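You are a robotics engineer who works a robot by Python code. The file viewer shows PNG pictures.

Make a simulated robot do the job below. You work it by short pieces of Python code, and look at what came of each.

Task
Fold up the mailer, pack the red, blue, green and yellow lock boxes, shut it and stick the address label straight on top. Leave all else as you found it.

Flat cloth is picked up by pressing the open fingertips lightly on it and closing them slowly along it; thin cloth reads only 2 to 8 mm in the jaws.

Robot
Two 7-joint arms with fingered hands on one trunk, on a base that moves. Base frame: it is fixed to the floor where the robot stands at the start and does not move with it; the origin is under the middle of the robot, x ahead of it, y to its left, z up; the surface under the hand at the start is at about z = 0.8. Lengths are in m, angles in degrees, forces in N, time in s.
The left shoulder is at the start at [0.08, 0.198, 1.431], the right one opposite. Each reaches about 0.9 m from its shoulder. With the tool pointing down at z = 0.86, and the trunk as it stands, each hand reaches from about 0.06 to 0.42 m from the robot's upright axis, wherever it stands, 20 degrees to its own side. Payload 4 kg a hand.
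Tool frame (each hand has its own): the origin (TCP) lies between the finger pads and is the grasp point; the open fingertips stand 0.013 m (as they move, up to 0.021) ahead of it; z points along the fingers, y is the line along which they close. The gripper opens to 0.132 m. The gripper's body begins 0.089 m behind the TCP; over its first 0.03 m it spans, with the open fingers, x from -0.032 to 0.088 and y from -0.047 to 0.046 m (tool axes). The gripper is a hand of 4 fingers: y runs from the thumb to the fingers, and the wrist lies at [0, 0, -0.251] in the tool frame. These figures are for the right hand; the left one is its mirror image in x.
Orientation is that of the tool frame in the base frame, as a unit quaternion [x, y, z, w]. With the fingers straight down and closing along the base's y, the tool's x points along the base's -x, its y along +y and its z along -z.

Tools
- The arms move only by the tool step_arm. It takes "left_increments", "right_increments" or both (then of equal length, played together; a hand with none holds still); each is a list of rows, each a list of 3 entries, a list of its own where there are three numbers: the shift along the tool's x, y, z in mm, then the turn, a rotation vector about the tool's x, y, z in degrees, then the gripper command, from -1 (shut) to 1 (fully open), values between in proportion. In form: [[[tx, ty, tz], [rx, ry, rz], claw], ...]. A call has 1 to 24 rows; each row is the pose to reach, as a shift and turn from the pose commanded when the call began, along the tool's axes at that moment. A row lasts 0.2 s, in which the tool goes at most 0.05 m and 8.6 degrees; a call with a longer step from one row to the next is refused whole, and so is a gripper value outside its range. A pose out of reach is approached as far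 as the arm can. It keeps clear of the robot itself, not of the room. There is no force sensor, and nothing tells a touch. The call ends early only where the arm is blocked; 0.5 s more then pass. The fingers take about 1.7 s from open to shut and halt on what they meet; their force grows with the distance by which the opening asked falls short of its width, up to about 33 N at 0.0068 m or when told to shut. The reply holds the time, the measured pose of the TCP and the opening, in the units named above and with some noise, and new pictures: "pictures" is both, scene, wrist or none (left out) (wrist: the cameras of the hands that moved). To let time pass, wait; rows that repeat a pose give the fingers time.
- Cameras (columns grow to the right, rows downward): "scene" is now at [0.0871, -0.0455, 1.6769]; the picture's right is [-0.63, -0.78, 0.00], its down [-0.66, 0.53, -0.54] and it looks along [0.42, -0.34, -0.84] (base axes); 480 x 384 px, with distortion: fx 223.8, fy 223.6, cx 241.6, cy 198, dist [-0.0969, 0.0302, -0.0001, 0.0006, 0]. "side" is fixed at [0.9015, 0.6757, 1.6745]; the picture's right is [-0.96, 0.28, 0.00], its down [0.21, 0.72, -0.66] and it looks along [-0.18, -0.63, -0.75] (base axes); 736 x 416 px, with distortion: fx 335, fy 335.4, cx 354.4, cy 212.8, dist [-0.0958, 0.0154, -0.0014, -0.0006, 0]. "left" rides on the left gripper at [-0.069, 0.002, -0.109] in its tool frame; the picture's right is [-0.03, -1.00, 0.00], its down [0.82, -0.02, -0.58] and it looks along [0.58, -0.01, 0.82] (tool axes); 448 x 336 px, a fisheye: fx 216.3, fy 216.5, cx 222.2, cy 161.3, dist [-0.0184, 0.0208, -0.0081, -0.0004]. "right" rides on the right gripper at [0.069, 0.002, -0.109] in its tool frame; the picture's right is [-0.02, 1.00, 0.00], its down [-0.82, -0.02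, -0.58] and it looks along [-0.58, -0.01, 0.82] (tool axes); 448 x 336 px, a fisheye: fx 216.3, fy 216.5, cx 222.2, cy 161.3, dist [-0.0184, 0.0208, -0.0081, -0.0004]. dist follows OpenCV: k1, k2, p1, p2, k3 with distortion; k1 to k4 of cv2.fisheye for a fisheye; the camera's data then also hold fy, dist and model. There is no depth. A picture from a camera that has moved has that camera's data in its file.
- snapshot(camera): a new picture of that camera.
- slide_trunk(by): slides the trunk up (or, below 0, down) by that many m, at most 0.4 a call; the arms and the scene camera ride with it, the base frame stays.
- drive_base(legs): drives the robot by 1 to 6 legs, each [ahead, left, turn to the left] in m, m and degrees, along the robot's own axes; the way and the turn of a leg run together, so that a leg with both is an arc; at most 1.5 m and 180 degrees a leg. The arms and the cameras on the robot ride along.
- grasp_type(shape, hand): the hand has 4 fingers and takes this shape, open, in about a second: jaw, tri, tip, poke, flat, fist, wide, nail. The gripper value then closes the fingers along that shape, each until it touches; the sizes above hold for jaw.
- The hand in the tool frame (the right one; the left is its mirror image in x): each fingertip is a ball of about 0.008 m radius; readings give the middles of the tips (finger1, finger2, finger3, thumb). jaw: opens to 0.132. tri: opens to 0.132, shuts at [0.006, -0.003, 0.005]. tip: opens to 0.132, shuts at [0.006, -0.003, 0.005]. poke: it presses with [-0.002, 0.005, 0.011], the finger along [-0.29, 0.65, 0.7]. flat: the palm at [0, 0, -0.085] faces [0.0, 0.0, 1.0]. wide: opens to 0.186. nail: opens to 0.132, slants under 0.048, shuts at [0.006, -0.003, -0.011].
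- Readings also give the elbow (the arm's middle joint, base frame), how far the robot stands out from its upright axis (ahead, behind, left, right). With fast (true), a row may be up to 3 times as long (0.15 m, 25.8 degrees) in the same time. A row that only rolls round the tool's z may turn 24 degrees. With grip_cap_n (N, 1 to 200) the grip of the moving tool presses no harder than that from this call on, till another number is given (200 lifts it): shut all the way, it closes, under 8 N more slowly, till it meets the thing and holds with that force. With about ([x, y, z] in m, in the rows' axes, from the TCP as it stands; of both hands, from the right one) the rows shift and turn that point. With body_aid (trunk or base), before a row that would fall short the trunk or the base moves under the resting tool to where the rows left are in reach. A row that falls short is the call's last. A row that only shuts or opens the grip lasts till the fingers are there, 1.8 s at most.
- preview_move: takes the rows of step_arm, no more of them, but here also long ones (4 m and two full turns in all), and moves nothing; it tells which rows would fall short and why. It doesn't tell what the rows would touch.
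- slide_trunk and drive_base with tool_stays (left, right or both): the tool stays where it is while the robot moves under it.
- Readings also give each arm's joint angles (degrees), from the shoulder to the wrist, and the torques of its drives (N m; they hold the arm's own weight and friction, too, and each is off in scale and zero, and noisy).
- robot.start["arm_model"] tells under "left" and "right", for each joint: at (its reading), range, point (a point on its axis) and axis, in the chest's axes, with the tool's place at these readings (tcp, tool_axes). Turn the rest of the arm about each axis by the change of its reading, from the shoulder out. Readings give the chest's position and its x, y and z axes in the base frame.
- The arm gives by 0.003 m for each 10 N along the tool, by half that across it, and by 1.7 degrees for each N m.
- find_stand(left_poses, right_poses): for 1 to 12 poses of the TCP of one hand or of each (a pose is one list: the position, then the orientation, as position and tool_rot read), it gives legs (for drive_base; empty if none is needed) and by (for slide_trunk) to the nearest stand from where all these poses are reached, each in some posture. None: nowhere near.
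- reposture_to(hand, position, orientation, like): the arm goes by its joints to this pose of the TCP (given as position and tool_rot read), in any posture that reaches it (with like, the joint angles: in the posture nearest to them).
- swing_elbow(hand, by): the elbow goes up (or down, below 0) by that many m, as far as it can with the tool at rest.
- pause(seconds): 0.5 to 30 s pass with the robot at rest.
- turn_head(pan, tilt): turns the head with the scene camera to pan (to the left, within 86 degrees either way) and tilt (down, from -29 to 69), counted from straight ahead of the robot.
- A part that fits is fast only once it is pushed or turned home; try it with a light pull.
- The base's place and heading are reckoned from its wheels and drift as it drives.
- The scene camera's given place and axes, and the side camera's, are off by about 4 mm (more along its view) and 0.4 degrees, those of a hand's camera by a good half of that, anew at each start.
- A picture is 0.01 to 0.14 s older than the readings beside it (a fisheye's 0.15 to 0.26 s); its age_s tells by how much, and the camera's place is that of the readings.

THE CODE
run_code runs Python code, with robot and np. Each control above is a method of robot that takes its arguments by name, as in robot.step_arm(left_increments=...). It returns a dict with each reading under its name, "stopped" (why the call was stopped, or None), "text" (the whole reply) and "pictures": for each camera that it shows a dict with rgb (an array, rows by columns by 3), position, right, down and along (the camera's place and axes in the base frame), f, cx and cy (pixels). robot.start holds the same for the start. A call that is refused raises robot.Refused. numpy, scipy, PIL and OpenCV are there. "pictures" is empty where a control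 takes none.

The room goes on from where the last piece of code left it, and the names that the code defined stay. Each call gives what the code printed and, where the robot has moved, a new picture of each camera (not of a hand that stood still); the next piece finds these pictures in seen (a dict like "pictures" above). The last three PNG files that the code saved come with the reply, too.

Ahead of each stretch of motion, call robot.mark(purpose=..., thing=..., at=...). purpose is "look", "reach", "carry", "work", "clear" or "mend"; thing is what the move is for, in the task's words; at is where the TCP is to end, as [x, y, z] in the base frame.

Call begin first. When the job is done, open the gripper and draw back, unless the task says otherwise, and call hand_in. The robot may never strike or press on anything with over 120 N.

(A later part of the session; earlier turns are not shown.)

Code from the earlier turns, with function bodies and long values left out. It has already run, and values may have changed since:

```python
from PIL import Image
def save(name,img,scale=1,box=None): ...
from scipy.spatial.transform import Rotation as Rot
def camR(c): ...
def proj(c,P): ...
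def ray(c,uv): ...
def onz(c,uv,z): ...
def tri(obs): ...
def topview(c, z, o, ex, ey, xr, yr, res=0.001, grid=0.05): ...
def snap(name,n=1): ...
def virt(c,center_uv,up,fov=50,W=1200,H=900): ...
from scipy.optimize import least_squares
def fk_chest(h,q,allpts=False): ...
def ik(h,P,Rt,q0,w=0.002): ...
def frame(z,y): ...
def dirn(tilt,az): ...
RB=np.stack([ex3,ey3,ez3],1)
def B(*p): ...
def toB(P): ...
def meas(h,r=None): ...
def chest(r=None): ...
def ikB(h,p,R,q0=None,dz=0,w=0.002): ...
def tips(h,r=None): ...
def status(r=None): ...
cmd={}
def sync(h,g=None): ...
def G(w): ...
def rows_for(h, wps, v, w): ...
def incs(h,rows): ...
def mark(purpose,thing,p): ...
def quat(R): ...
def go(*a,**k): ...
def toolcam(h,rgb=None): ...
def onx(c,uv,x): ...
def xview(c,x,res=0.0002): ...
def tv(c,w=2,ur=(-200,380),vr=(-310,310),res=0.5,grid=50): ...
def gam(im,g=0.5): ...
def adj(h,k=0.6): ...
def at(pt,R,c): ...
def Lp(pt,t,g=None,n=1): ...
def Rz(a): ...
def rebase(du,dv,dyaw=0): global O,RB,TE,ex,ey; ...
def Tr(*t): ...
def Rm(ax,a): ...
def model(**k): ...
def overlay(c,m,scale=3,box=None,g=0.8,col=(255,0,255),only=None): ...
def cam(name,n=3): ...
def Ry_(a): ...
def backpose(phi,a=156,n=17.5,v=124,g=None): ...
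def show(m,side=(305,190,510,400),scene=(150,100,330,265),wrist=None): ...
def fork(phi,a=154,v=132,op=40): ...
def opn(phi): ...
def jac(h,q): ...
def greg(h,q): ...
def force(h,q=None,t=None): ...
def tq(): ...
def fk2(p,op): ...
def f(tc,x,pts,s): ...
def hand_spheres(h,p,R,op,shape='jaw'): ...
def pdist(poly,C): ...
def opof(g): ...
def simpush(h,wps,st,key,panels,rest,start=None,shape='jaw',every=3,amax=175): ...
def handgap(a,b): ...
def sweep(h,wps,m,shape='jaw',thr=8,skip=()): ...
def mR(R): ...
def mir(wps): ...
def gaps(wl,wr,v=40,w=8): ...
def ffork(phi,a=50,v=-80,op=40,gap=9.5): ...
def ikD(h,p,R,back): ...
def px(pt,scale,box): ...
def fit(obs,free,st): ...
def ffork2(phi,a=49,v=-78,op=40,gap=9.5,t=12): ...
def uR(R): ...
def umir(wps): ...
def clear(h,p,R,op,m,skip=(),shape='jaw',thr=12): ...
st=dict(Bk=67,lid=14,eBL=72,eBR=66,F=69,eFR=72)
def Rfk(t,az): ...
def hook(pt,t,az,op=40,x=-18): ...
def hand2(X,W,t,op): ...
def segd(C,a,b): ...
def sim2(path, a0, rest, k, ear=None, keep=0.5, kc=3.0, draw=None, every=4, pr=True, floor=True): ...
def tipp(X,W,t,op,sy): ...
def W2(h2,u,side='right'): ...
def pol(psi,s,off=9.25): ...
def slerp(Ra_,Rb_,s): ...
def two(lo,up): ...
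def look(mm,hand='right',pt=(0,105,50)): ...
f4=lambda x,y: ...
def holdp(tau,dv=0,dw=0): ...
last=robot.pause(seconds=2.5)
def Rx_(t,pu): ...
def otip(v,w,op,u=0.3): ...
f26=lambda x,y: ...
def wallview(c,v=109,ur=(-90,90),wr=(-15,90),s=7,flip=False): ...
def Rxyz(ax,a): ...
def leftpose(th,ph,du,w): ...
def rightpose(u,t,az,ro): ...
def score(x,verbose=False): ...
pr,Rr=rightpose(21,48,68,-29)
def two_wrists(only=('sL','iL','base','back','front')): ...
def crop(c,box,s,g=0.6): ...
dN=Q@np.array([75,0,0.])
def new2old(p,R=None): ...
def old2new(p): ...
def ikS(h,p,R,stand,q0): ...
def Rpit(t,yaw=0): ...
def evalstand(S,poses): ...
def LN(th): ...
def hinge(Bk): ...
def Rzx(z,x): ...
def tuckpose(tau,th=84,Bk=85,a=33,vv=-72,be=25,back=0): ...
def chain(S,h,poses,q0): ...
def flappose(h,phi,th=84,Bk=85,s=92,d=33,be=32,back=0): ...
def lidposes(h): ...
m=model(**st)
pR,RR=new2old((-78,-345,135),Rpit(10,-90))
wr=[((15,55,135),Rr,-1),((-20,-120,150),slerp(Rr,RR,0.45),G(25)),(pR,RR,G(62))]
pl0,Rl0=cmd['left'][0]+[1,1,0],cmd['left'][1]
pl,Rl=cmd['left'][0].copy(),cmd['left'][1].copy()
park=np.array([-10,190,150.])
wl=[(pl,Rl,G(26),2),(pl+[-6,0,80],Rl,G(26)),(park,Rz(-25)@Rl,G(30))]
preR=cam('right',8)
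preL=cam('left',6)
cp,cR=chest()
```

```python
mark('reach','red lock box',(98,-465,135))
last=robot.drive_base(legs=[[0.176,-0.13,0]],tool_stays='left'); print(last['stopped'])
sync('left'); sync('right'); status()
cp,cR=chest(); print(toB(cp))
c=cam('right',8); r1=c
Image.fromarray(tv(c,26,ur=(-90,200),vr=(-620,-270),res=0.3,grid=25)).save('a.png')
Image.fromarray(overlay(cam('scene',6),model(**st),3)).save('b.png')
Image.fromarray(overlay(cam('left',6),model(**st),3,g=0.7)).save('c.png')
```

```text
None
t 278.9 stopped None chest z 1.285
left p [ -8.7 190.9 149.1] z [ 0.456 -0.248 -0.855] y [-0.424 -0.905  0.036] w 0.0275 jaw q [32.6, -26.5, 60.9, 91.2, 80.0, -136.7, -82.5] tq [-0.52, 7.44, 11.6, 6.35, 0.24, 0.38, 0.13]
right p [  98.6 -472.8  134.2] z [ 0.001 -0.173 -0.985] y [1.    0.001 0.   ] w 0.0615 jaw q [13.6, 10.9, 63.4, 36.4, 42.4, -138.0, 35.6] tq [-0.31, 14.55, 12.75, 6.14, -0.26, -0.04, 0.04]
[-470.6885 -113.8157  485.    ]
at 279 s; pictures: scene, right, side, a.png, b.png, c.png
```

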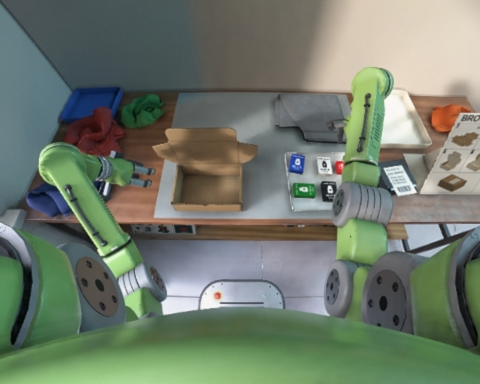

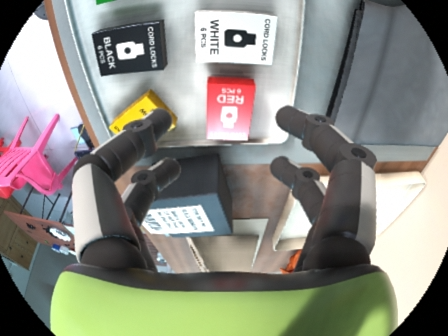

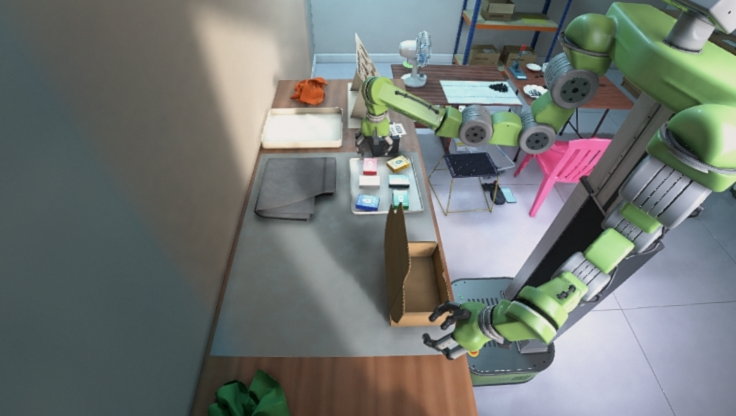

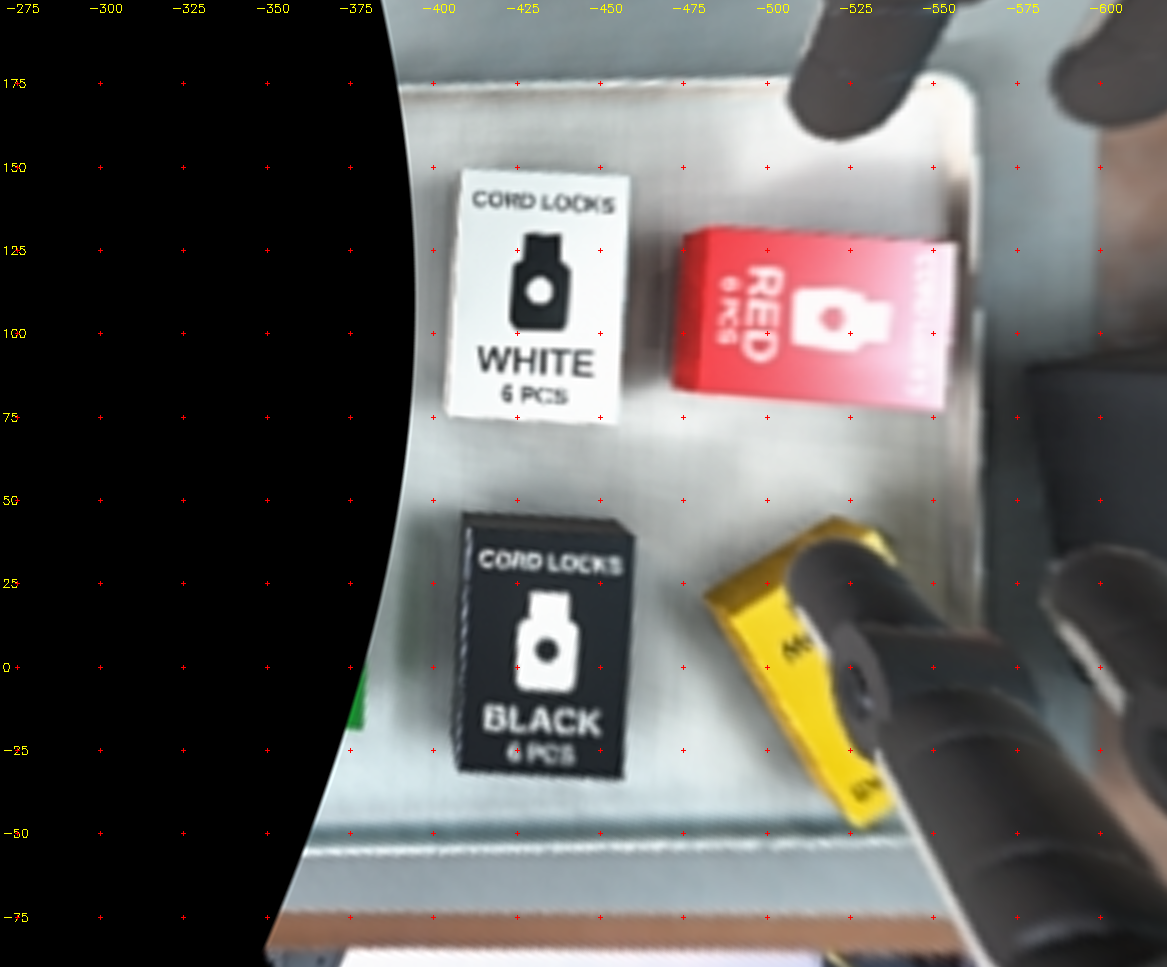

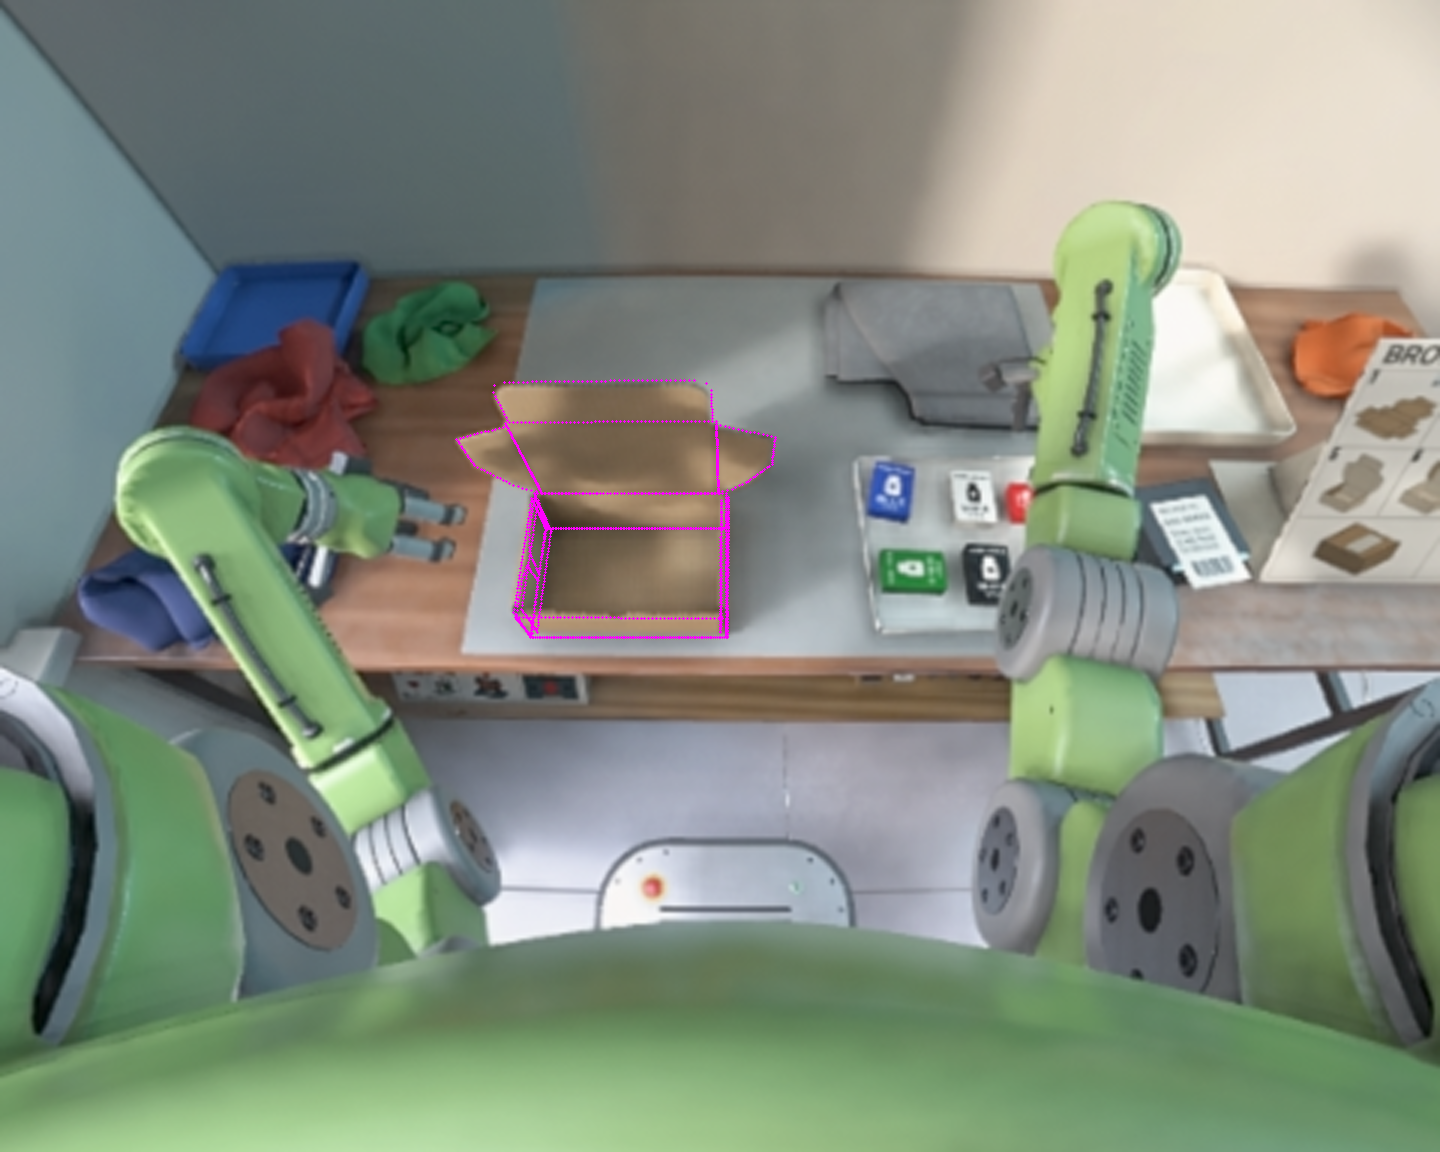

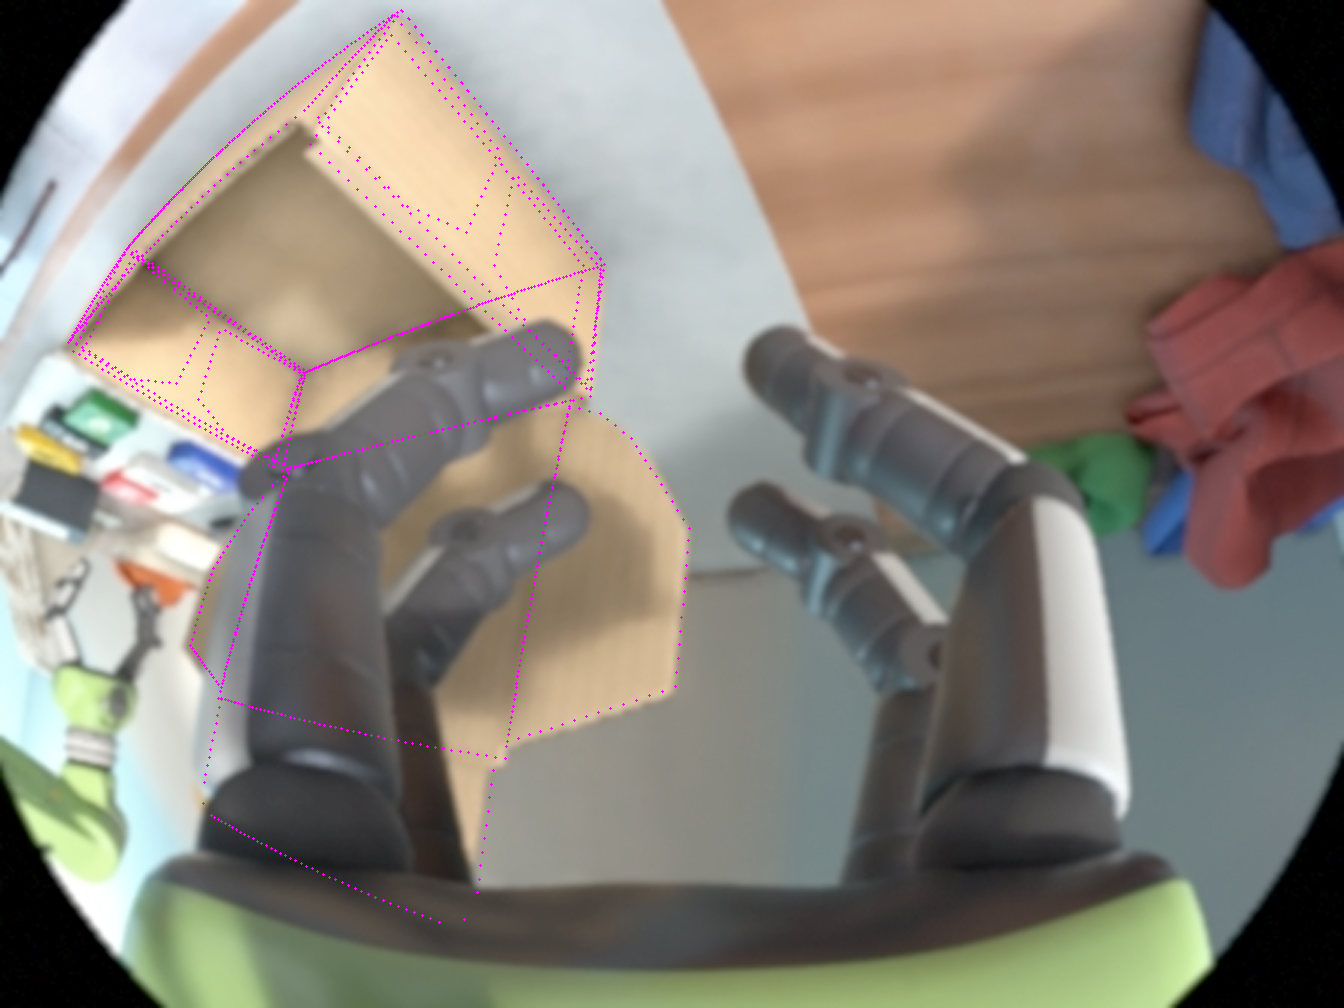

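```python
def flow(h,wps,v=44,w=8,r=35,start=None,ease=(0.45,0.35)):
    """rounded-corner path through wps=(p,R,g); returns one-row waypoints"""
    p,R,g=start or cmd[h]; K=[(np.array(p,float),R,g)]
    for a in wps: K.append((K[-1][0] if a[0] is None else np.array(a[0],float),K[-1][1] if a[1] is None else a[1],K[-1][2] if a[2] is None else a[2]))
    def lerp(a,b,s): return (a[0]+(b[0]-a[0])*s,slerp(a[1],b[1],s),a[2]+(b[2]-a[2])*s)
    def ang(a,b): return np.degrees(Rot.from_matrix(a[1].T@b[1]).magnitude())
    def ln(a,b): return max(np.linalg.norm(a[0]-b[0]),ang(a,b)*v/w,1e-6)
    D=[K[0]]; cur=K[0]
    for i in range(1,len(K)):
        if i<len(K)-1:
            ri=wps[i-1][3] if len(wps[i-1])>3 else r
            a=lerp(K[i],K[i-1],min(.5,ri/ln(K[i],K[i-1]))); b=lerp(K[i],K[i+1],min(.5,ri/ln(K[i],K[i+1])))
            D+=[lerp(cur,a,s) for s in np.linspace(0,1,9)[1:]]
            D+=[lerp(lerp(a,K[i],s),lerp(K[i],b,s),s) for s in np.linspace(0,1,9)[1:]]; cur=b
        else: D+=[lerp(cur,K[i],s) for s in np.linspace(0,1,9)[1:]]
    S=np.r_[0,np.cumsum([ln(a,b) for a,b in zip(D[:-1],D[1:])])]
    n=1
    while True:
        sp=np.ones(n); sp[0]=min(sp[0],ease[0]); sp[-1]=min(sp[-1],ease[1])
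        if n>2: sp[-2]=min(sp[-2],(1+ease[1])/2)
        if sp.sum()*v>=S[-1]: break
        n+=1
    out=[]
    for s in np.cumsum(sp)/sp.sum()*S[-1]:
        i=min(np.searchsorted(S,s-1e-9),len(S)-1); i=max(i,1); out.append(lerp(D[i-1],D[i],(s-S[i-1])/(S[i]-S[i-1])))
    return out
def lbox(u,v,yaw,w0=2,nm='b',L=75,W=50,H=24):
    c=np.array([[L/2,W/2],[-L/2,W/2],[-L/2,-W/2],[L/2,-W/2]])@Rz(yaw)[:2,:2].T+[u,v]
    out={nm+'t':np.c_[c,np.full(4,w0+H-1.2)]}
    for i in range(4):
        a,b=c[i],c[(i+1)%4]; out[nm+str(i)]=np.array([[*a,w0],[*b,w0],[*b,w0+H],[*a,w0+H]])
    return out
LB={'red':(104.6,-517.8,-93.6),'blue':(121.5,-328,-11.5),'green':(6,-340,-92),'yellow':(-6,-528,35),'white':(111,-432,-3),'black':(4.5,-434,-2)}
def scene_model(skip=(),extra={}):
    m=model(**st)
    for k,x in LB.items():
        if k not in skip: m.update(lbox(*x,nm=k))
    m.update(lbox(35,-638,10,0,'disp',115,112,90)); m.update(extra); return m
def tcp_at(u,v,wt,R): return np.array([u,v,wt])-5*R[:,2]
def packpath(pick,Rp,place,Rq,g):
    up=pick+[0,0,0]; 
    return [((pick[0]-5,pick[1]+8,95),slerp(Rp,Rq,0.05),g,45),((-8,-215,122),slerp(Rp,Rq,0.8),g,60),((place[0]-3,place[1],116),Rq,g,22),(place,Rq,g)]
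Rq=Rpit(10)
u,v_,a=LB['red']; Rp=Rpit(10,a); pick=tcp_at(u,v_,16,Rp)
w1=flow('right',[(pick+[0,6,45],Rp,G(66)),(pick,Rp,G(64))],v=35)
sweep('right',w1,scene_model(),thr=6)
place=tcp_at(10,42,17.5,Rq)
w2=flow('right',packpath(pick,Rp,place,Rq,G(50)),start=(pick,Rp,G(50)))
def sweep2(h,rows,m,thr=8,skip=()):
    prev=rows[0]
    for b in rows[1:]:
        for s in (0.5,1):
            p=prev[0]+(b[0]-prev[0])*s; R=slerp(prev[1],b[1],s); c=clear(h,p,R,opof(b[2]),m,skip,'jaw',thr)
            if c: print(h,p.round(0),c)
        prev=b
print(len(w1),len(w2)); sweep2('right',w2,scene_model(('red',)),thr=8,skip=('eFL','eBL','eFR','eBR','sL','sR'))
print([x[0].round(0).tolist() for x in w2])
```

```text
right [ 105. -516.   30.] {'red0': (6, 'f+1+1_0')}
right [ 105. -517.   21.] {'red0': (6, 'f+1+1_0'), 'red2': (6, 'f+1-1_0'), 'table': (5, 'f+1-1_0')}
6 20
right [ 8. 42. 51.] {'iL': (6, 'f+1+1_1')}
right [ 9. 42. 37.] {'iL': (2, 'f+1+1_1')}
right [ 9. 42. 30.] {'iL': (0, 'f+1+1_2')}
right [ 9. 42. 22.] {'base': (4, 'f+1+1_0'), 'iL': (0, 'f+1+1_2'), 'table': (6, 'f+1+1_0')}
[[103.0, -515.0, 40.0], [99.0, -506.0, 80.0], [88.0, -477.0, 98.0], [76.0, -445.0, 101.0], [64.0, -412.0, 104.0], [53.0, -380.0, 107.0], [41.0, -348.0, 110.0], [29.0, -316.0, 113.0], [17.0, -284.0, 116.0], [6.0, -251.0, 119.0], [-3.0, -211.0, 121.0], [-5.0, -169.0, 121.0], [-3.0, -127.0, 120.0], [-1.0, -84.0, 119.0], [1.0, -42.0, 118.0], [4.0, -0.0, 117.0], [6.0, 39.0, 107.0], [8.0, 42.0, 66.0], [9.0, 42.0, 37.0], [9.0, 42.0, 22.0]]
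at 279 s; pictures: none, as the robot has not moved
```

```python
mark('reach','red lock box',pick)
go(right=w1+[(pick,Rp,G(40))],v=50,w=8.5,grip_cap_n=10)
print(tips('right').round(1),force('right'))
```

```text
right cmd [ 104.7 -516.9   20.9] err [-1.4 -1.3 -0.3] [ 0.1 -0.1 -0. ] w 0.0479 q [18.2, 17.6, 42.6, 36.1, 28.2, -114.5, 22.7]
[[ 136.2 -503.9   12.7]
 [ 133.3 -538.8   19. ]
 [  71.3 -534.8   18.7]
 [  73.9 -499.1   12.2]] (array([-0.5,  0.4, -0.2]), array([-0.03, -0.06, -0.01]))
at 282 s; pictures: scene, right, side
```

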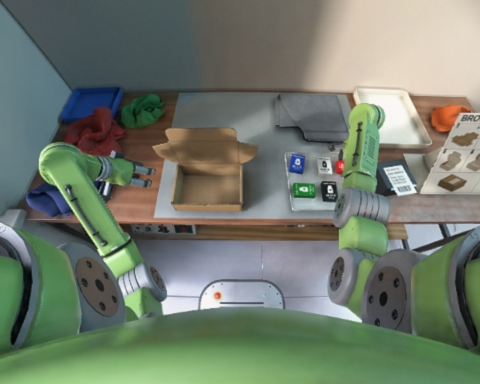

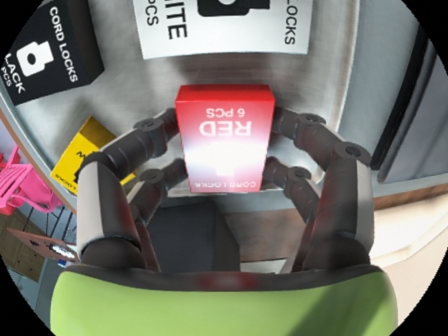

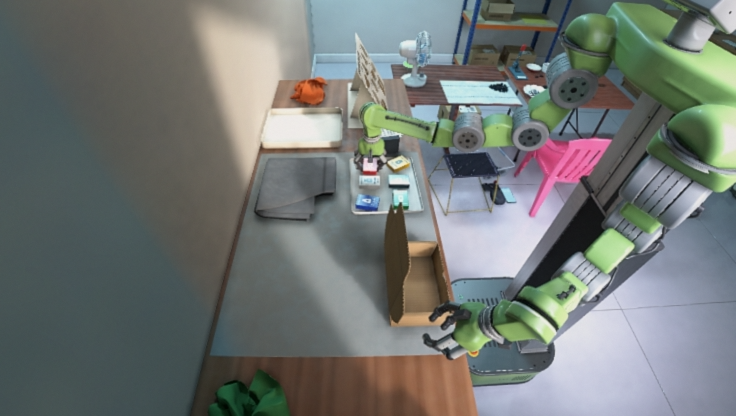

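```python
Rq=Rxyz('x',6)@Rpit(10); print(Rq[:,2].round(2))
place=tcp_at(10,44,19.8,Rq)
w2=flow('right',packpath(pick,Rp,place,Rq,G(40)))
sweep2('right',[(p,R,G(48)) for p,R,g in w2],scene_model(('red',)),thr=6,skip=('eFL','eBL','eFR','eBR','sL','sR'))
mark('carry','red lock box',place)
go(right=w2,v=50,w=8.5)
print(tips('right').round(1),force('right'))
Image.fromarray(overlay(cam('right',4),model(**st),3,g=0.7,only=('base','iL','iR','front','back'))).save('a.png')
```

```text
[ 0.17  0.1  -0.98]
right [ 9. 43. 32.] {'iL': (5, 'f+1+1_1')}
right [ 9. 43. 25.] {'base': (3, 'f+1-1_0'), 'iL': (4, 'f+1+1_2'), 'table': (5, 'f+1-1_0')}
right cmd [ 9.1 43.5 24.7] err [-0.6  0.1  0.6] [-0.2 -0.1 -0. ] w 0.048 q [-42.6, 5.8, 50.5, 43.8, 31.6, -107.5, -12.7]
[[-8.2 75.6 20.3]
 [27.2 74.9 26.9]
 [27.1 13.1 20.4]
 [-8.6 14.1 13.8]] (array([ 0.7,  0.6, -1.3]), array([-0.1 , -0.01, -0.03]))
at 287 s; pictures: scene, right, side, a.png
```

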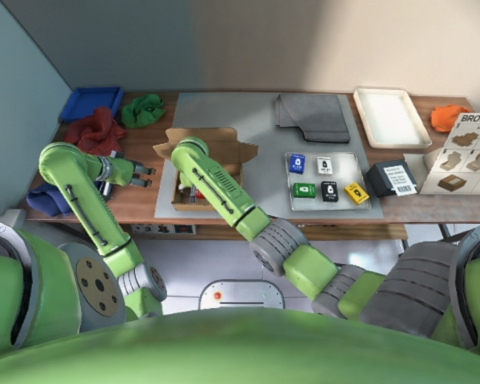

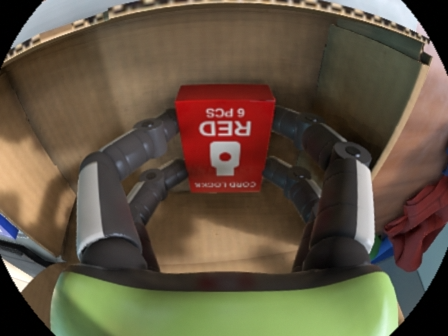

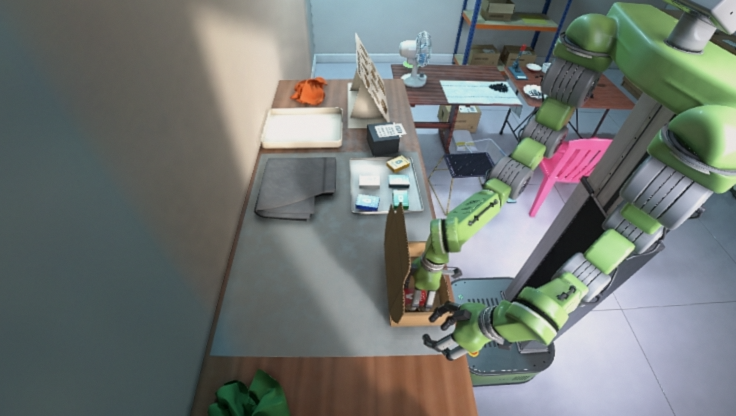

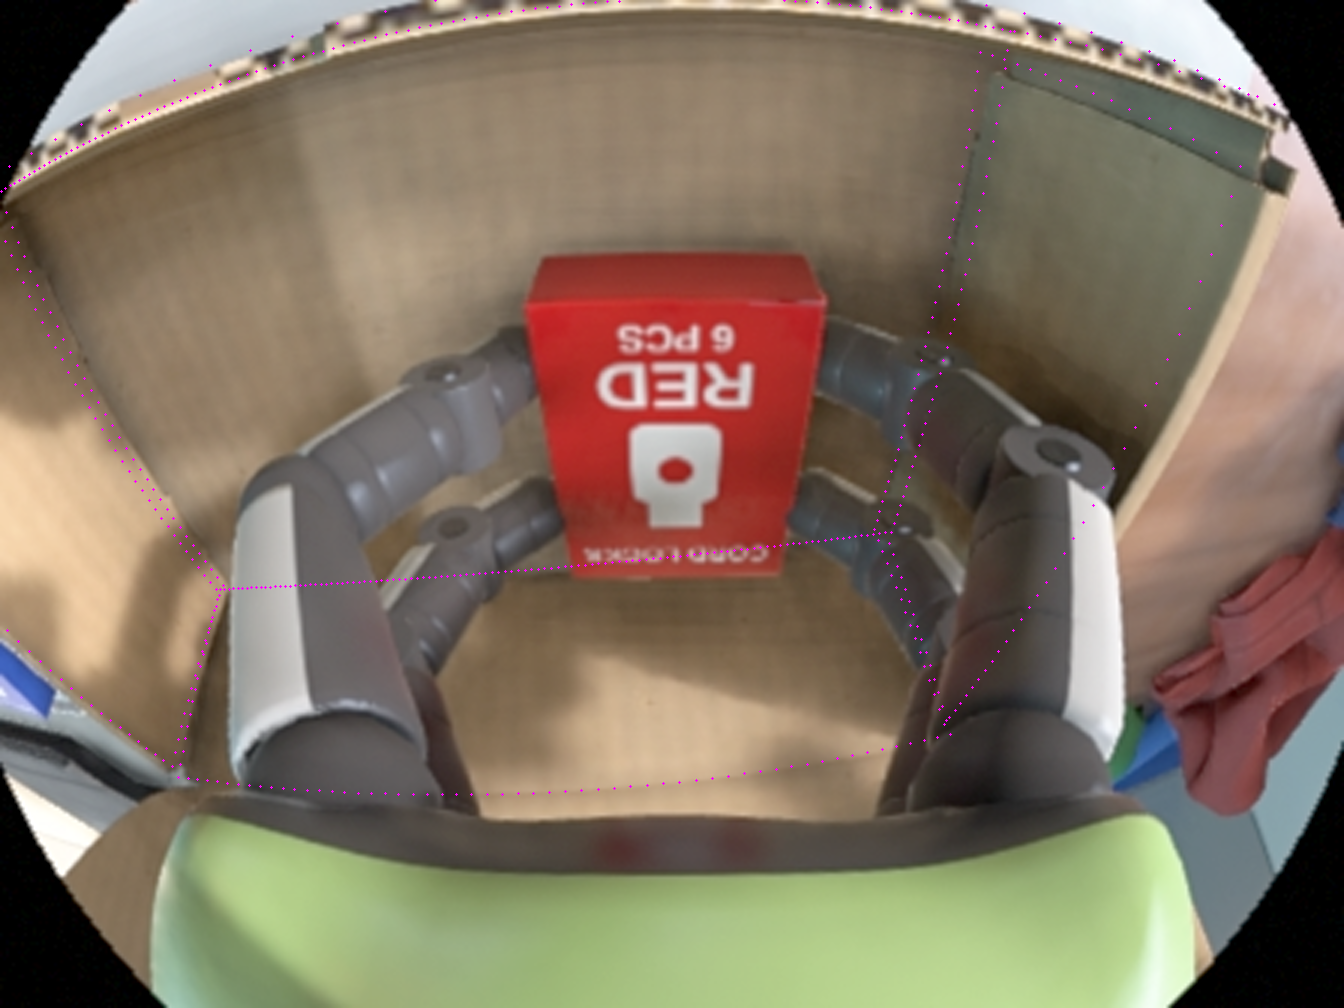

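```python
u,v_,a=LB['blue']; Rp=Rpit(3,a); pick=tcp_at(u+2,v_-0.4,21,Rp)
IN=lbox(9.5,45,0,2.75,'in1')
w1=[(place+[0,-1,0],Rq,G(57))]*2
w1+=flow('right',[((place[0]-4,place[1]-4,108),Rq,G(57),25),((-6,-205,115),slerp(Rq,Rp,0.5),G(60),60),((pick[0]-12,pick[1]+5,85),Rp,G(60),30),(pick+[0,0,28],Rp,G(60))],start=w1[-1])
sweep2('right',w1,scene_model(('red',)),thr=5,skip=('eFL','eBL','eFR','eBR','sL','sR'))
mark('clear','red lock box',(place[0]-4,place[1]-4,108))
mark('reach','blue lock box',pick)
go(right=w1,v=50,w=8.5)
c=cam('right',6)
Image.fromarray(overlay(c,lbox(*LB['blue']),3,g=0.9)).save('a.png')
Image.fromarray(tv(c,26,ur=(40,190),vr=(-400,-260),res=0.2,grid=10)).save('b.png')
```

```text
right [ 9. 42. 25.] {'base': (2, 'f+1-1_0'), 'iL': (3, 'f+1+1_2'), 'table': (5, 'f+1-1_0')}
right [ 9. 42. 25.] {'base': (2, 'f+1-1_0'), 'iL': (3, 'f+1+1_2'), 'table': (5, 'f+1-1_0')}
right [ 9. 42. 34.] {'iL': (5, 'f+1+1_1')}
right cmd [ 123.2 -328.3   54. ] err [-1.  -0.9  0.3] [ 0.1 -0.1 -0.2] w 0.0599 q [1.8, 9.7, 53.9, 38.8, 42.2, -123.1, -37.5]
at 291 s; pictures: scene, right, side, a.png, b.png
```

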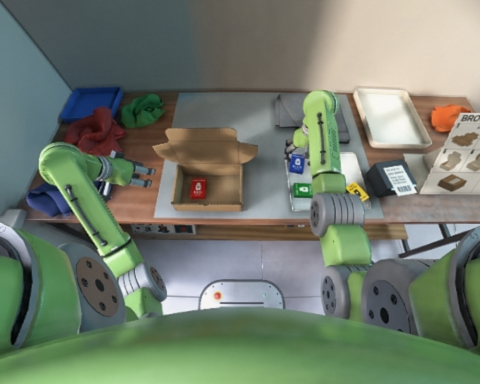

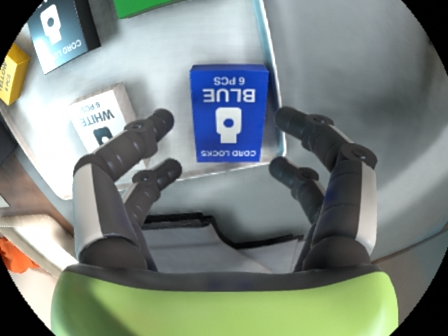

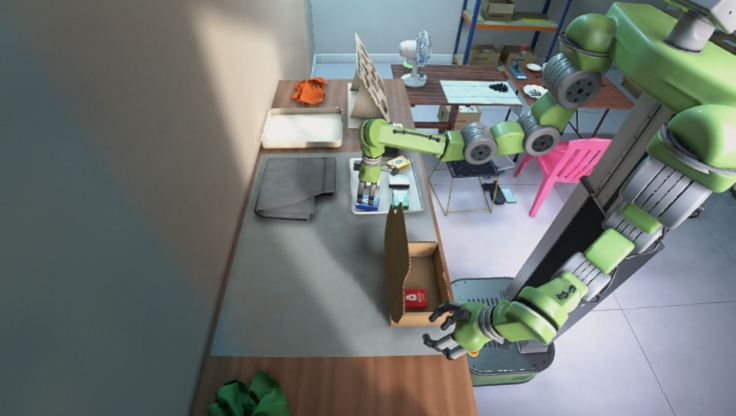

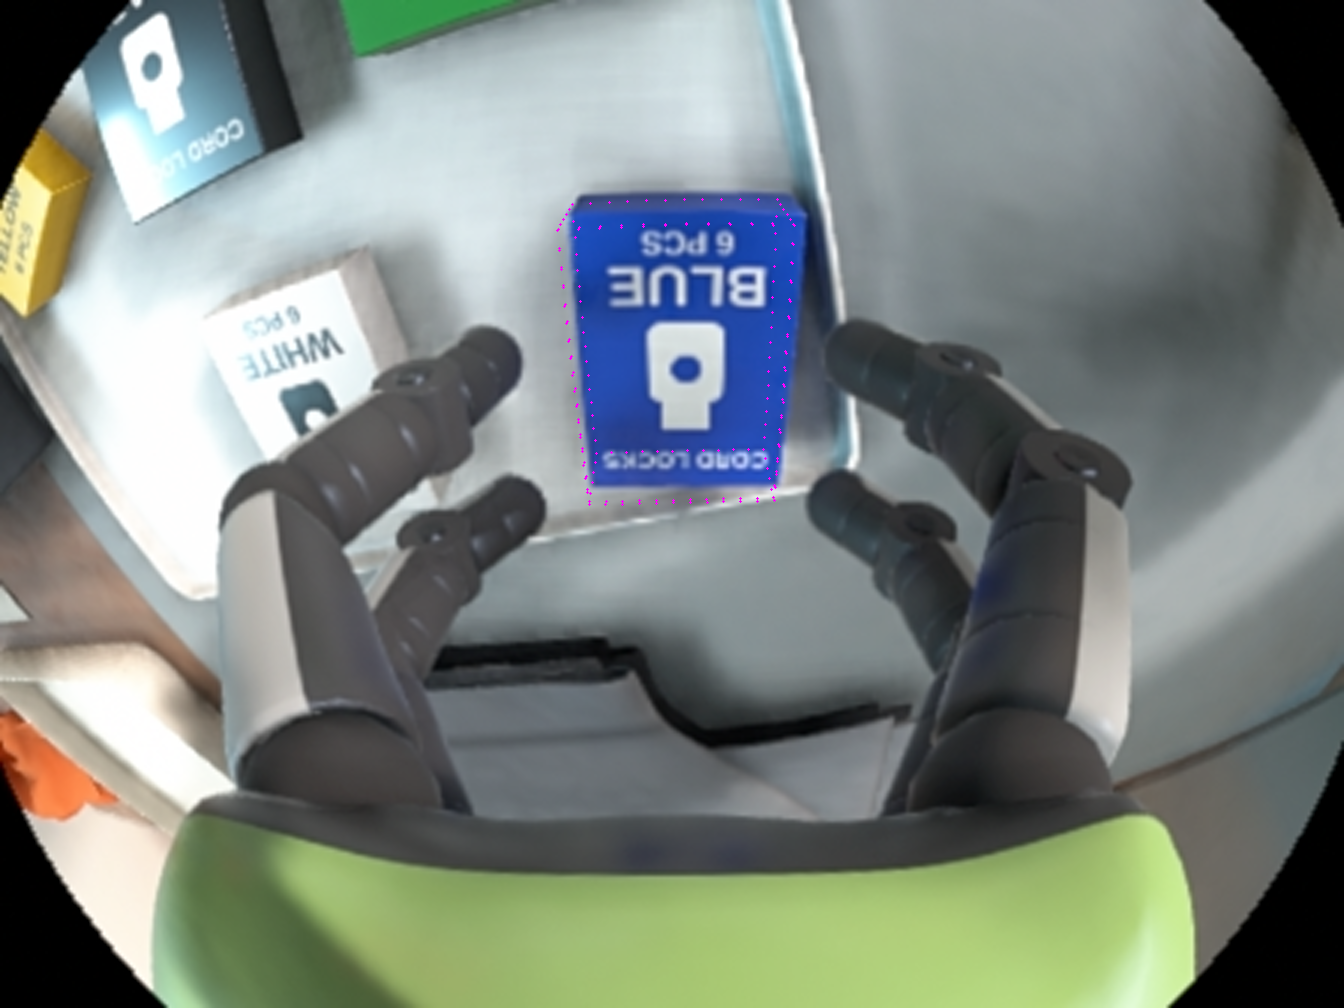

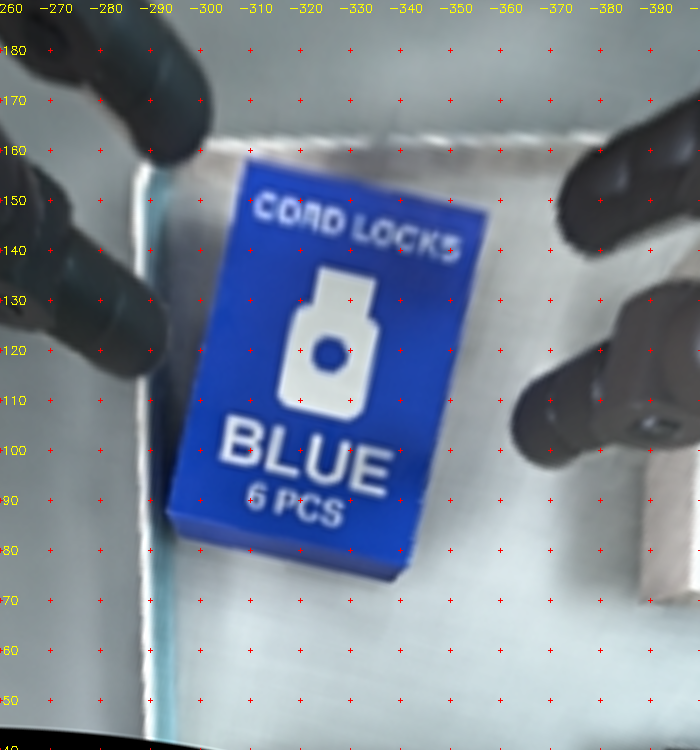

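```python
def fitbox(c,top,bot,x0,w0=1.5,sc=3):
    def f(x):
        u,v,a,L,W,H=x; cs=np.array([[-L/2,-W/2],[-L/2,W/2],[L/2,W/2],[L/2,-W/2]])@Rz(a)[:2,:2].T+[u,v]
        P=np.vstack([np.c_[cs,np.full(4,w0+H)],np.c_[cs[:2],np.full(2,w0)]])
        return (proj(c,B(P))-((np.array(top+bot)+0.5)/sc-0.5)).ravel()
    r=least_squares(f,x0); print(r.x.round(1),np.abs(r.fun).max().round(2)); return r.x
x=fitbox(c,[(571,212),(806,212),(777,484),(592,485)],[(580,196),(792,194)],[118,-325,-12,75,50,24])
```

```text
[ 121.1 -325.7  -12.7   76.4   51.7   17.1] 0.47
at 291 s; pictures: none, as the robot has not moved
```

```python
pT,RT=meas('right'); pT=toB(pT); RT=RB.T@RT
Rl_=RT@Rpit(10).T     # frame in which red lay level when gripped
def f(x,W=50):
    u,v,wt,a,L,H=x; cs=np.array([[-L/2,-W/2],[-L/2,W/2],[L/2,W/2],[L/2,-W/2]])@Rz(a)[:2,:2].T+[u,v]
    P=np.vstack([np.c_[cs,np.full(4,wt)],np.c_[cs[:2],np.full(2,wt-H)]])@Rl_.T+pT
    return (proj(c,B(P))-((np.array([(527,303),(826,299),(781,575),(572,577),(545,257),(806,256)])+0.5)/3-0.5)).ravel()
for W in (48,50):
    r=least_squares(f,[0,0,5,0,75,24],args=(W,)); print(W,r.x.round(1),'top w at pick',round(20.6+r.x[2],1),np.abs(r.fun).max().round(2))
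Image.fromarray(crop(c,(175,50,290,170),9,0.9)).save('a.png')
```

```text
48 [-1.6  0.2  4.9 -0.8 71.9 17.3] top w at pick 25.5 0.88
50 [ 1.9  0.2  1.1 -0.8 74.9 18.1] top w at pick 21.7 0.88
at 291 s; pictures: a.png
```

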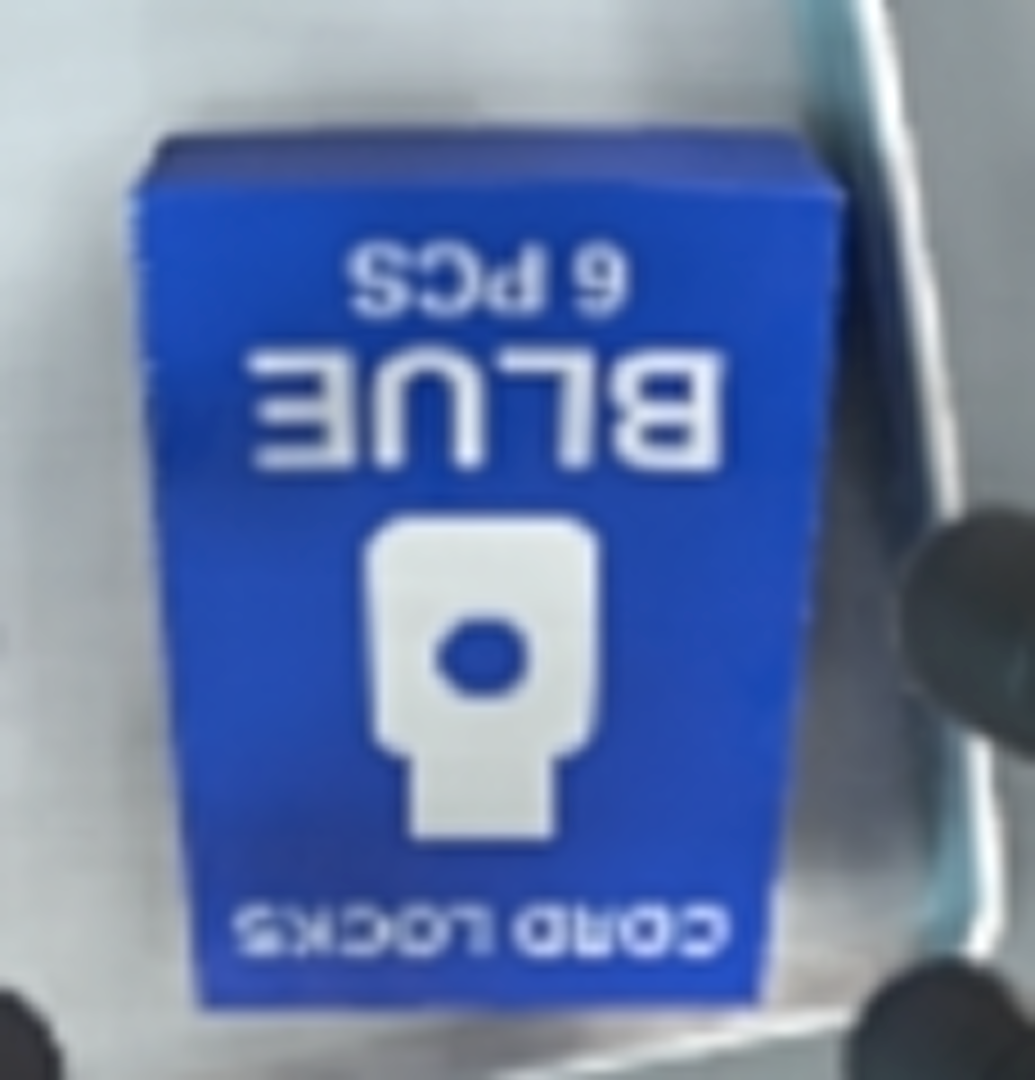

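```python
def lbox(u,v,yaw,w0=2,nm='b',L=75,W=50,H=19.5):
    c=np.array([[L/2,W/2],[-L/2,W/2],[-L/2,-W/2],[L/2,-W/2]])@Rz(yaw)[:2,:2].T+[u,v]
    out={nm+'t':np.c_[c,np.full(4,w0+H-1.2)]}
    for i in range(4):
        a,b=c[i],c[(i+1)%4]; out[nm+str(i)]=np.array([[*a,w0],[*b,w0],[*b,w0+H],[*a,w0+H]])
    return out
Rp=Rpit(3,-12.7); cB=np.array([119.5,-325.6,0])+Rz(-12.7)@[11,0,0]
pick=tcp_at(cB[0],cB[1],17.7,Rp)+[0.8,0.7,0]
off=Rz(-12.7)@np.array([0,-1.5,0])
go(right=[(pick+off+[0,0,16],Rp,G(57)),(pick+off+[0,0,5],Rp,G(57)),(pick+off,Rp,G(57)),(pick+off*0.5,Rp,G(40))],v=50,grip_cap_n=10)
print(tips('right').round(1),force('right'))
```

```text
right cmd [ 130.6 -328.    22.7] err [-0.8 -0.8  2.1] [ 0.  -0.2  0.1] w 0.0468 q [1.8, 12.7, 48.0, 37.5, 38.5, -116.7, -40.1]
[[ 119.1 -295.7   18.9]
 [ 154.6 -302.    21.6]
 [ 140.2 -363.4   20.7]
 [ 105.5 -356.4   18.5]] (array([ 0.8,  0.2, -1. ]), array([-0.13, -0.03, -0.01]))
at 294 s; pictures: scene, right, side
```

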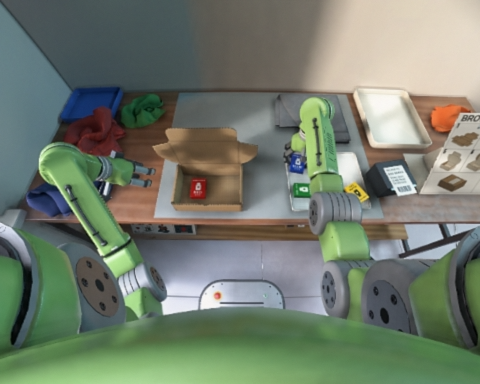

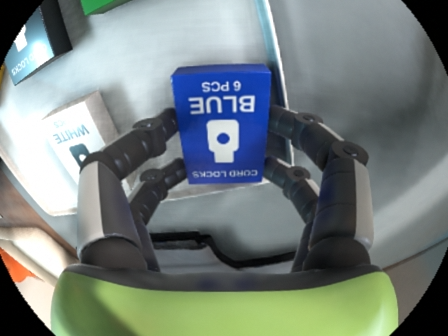

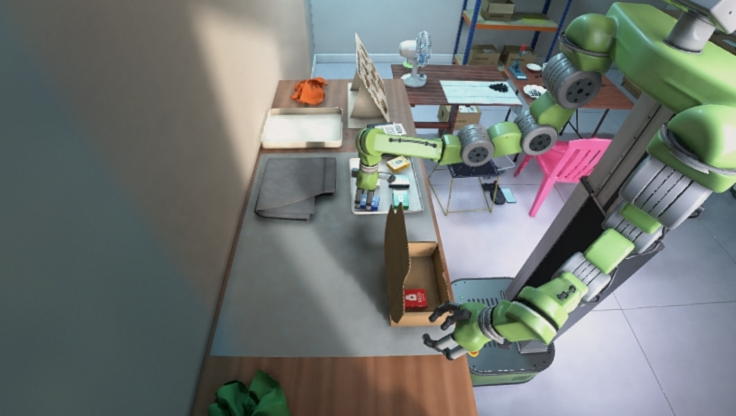

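```python
def boxheight(c):
    im=c['rgb'].astype(float); return ((im[...,2]>1.6*im[...,0])&(im[...,2]>90))[40:200,160:290].sum()
n0=boxheight(cam('right',1))
Rq=Rpit(8); place=tcp_at(11,-40,25,Rq)
mark('carry','blue lock box',place)
go(right=[(pick+[0,-1,8],Rp,G(40)),(pick+[0,-1,24],Rp,G(40))],v=50)
n1=boxheight(cam('right',1)); print(n0,n1,last['right_grip_width'])
if last['right_grip_width']>0.044 and abs(n1/n0-1)<0.1:
    w2=flow('right',[((pick[0]-10,pick[1]+8,92),Rp,G(40),35),((-3,-205,120),slerp(Rp,Rq,0.9),G(40),60),((place[0]-3,place[1],116),Rq,G(40),22),(place,Rq,G(40))],v=38)
    sweep2('right',[(p,R,G(48)) for p,R,g in w2],scene_model(('red','blue'),lbox(9.5,45,0,2.75,'in1')),thr=5,skip=('eFL','eBL','eFR','eBR','sL','sR'))
    go(right=w2,v=50,w=8.5)
    print(tips('right').round(1),force('right'))
```

```text
right cmd [ 130.8 -328.3   46.7] err [-0.2 -0.4  1.8] [-0.1 -0.2  0.1] w 0.0468 q [1.8, 11.8, 51.8, 37.3, 40.9, -120.9, -37.7]
8651 8587 0.0468
right [ 10. -40.  36.] {'iR': (4, 'f+1-1_1')}
right [ 10. -40.  30.] {'iR': (3, 'f+1-1_2')}
right cmd [ 10.3 -40.   30. ] err [-0.4 -1.7  1.9] [-0.  -0.1 -0.4] w 0.0465 q [-36.4, -4.6, 62.3, 43.2, 33.6, -115.6, -15.4]
[[ -7.  -11.7  24.4]
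 [ 28.7 -10.4  30.2]
 [ 27.6 -73.4  29.4]
 [ -7.4 -73.9  24.1]] (array([ 0.1, -0.1, -0.2]), array([-0.01,  0.07, -0.02]))
at 298 s; pictures: scene, right, side
```

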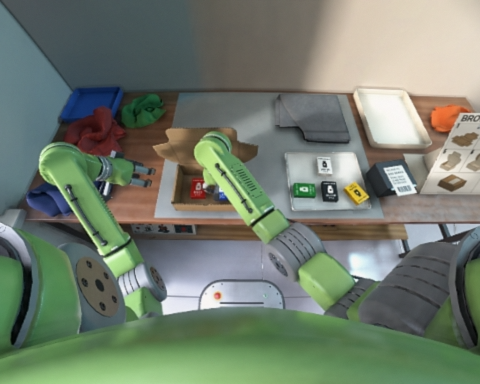

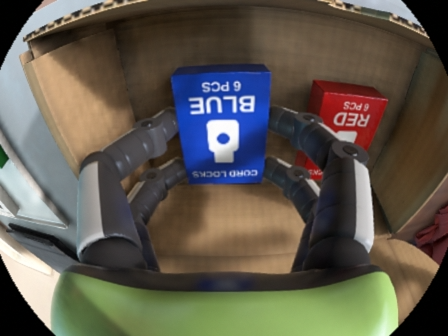

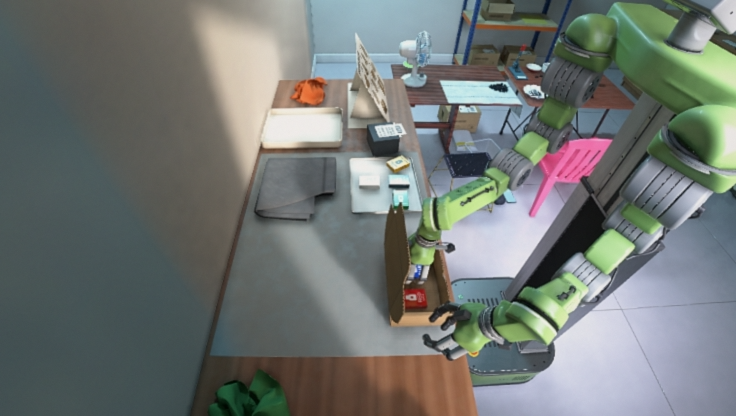

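```python
LB['green']=(7,-341.5,-92); u,v_,a=LB['green']; Rp=Rpit(10,a); pick=tcp_at(u,v_,14.5,Rp)+[0.8,0.8,0]
pl_=place+[0,2,-2.5]
go(right=[(pl_,Rq,G(40)),(pl_,Rq,G(56)),(pl_,Rq,G(56))])
w1=flow('right',[((place[0]-5,place[1]+3,106),Rq,G(56),25),((-14,-215,112),slerp(Rq,Rp,0.55),G(60),50),((pick[0],pick[1]+8,80),Rp,G(64),30),(pick+[0,2,26],Rp,G(64))])
sweep2('right',w1,scene_model(('red','blue')),thr=5,skip=('eFL','eBL','eFR','eBR','sL','sR'))
mark('reach','green lock box',pick)
go(right=w1,v=50,w=8.5)
c=cam('right',4)
Image.fromarray(overlay(c,lbox(*LB['green']),3,g=0.9)).save('a.png')
```

```text
right cmd [ 10.3 -38.   27.5] err [-1.4 -0.6  0.8] [ 0.1 -0.2 -0.3] w 0.056 q [-36.6, -4.3, 61.8, 43.1, 33.2, -115.0, -15.5]
right cmd [   7.8 -337.8   45.4] err [-1.1 -0.5  0.9] [ 0.2 -0.2  0.1] w 0.0631 q [-2.3, -25.2, 86.2, 37.9, 32.9, -123.3, 45.5]
at 303 s; pictures: scene, right, side, a.png
```

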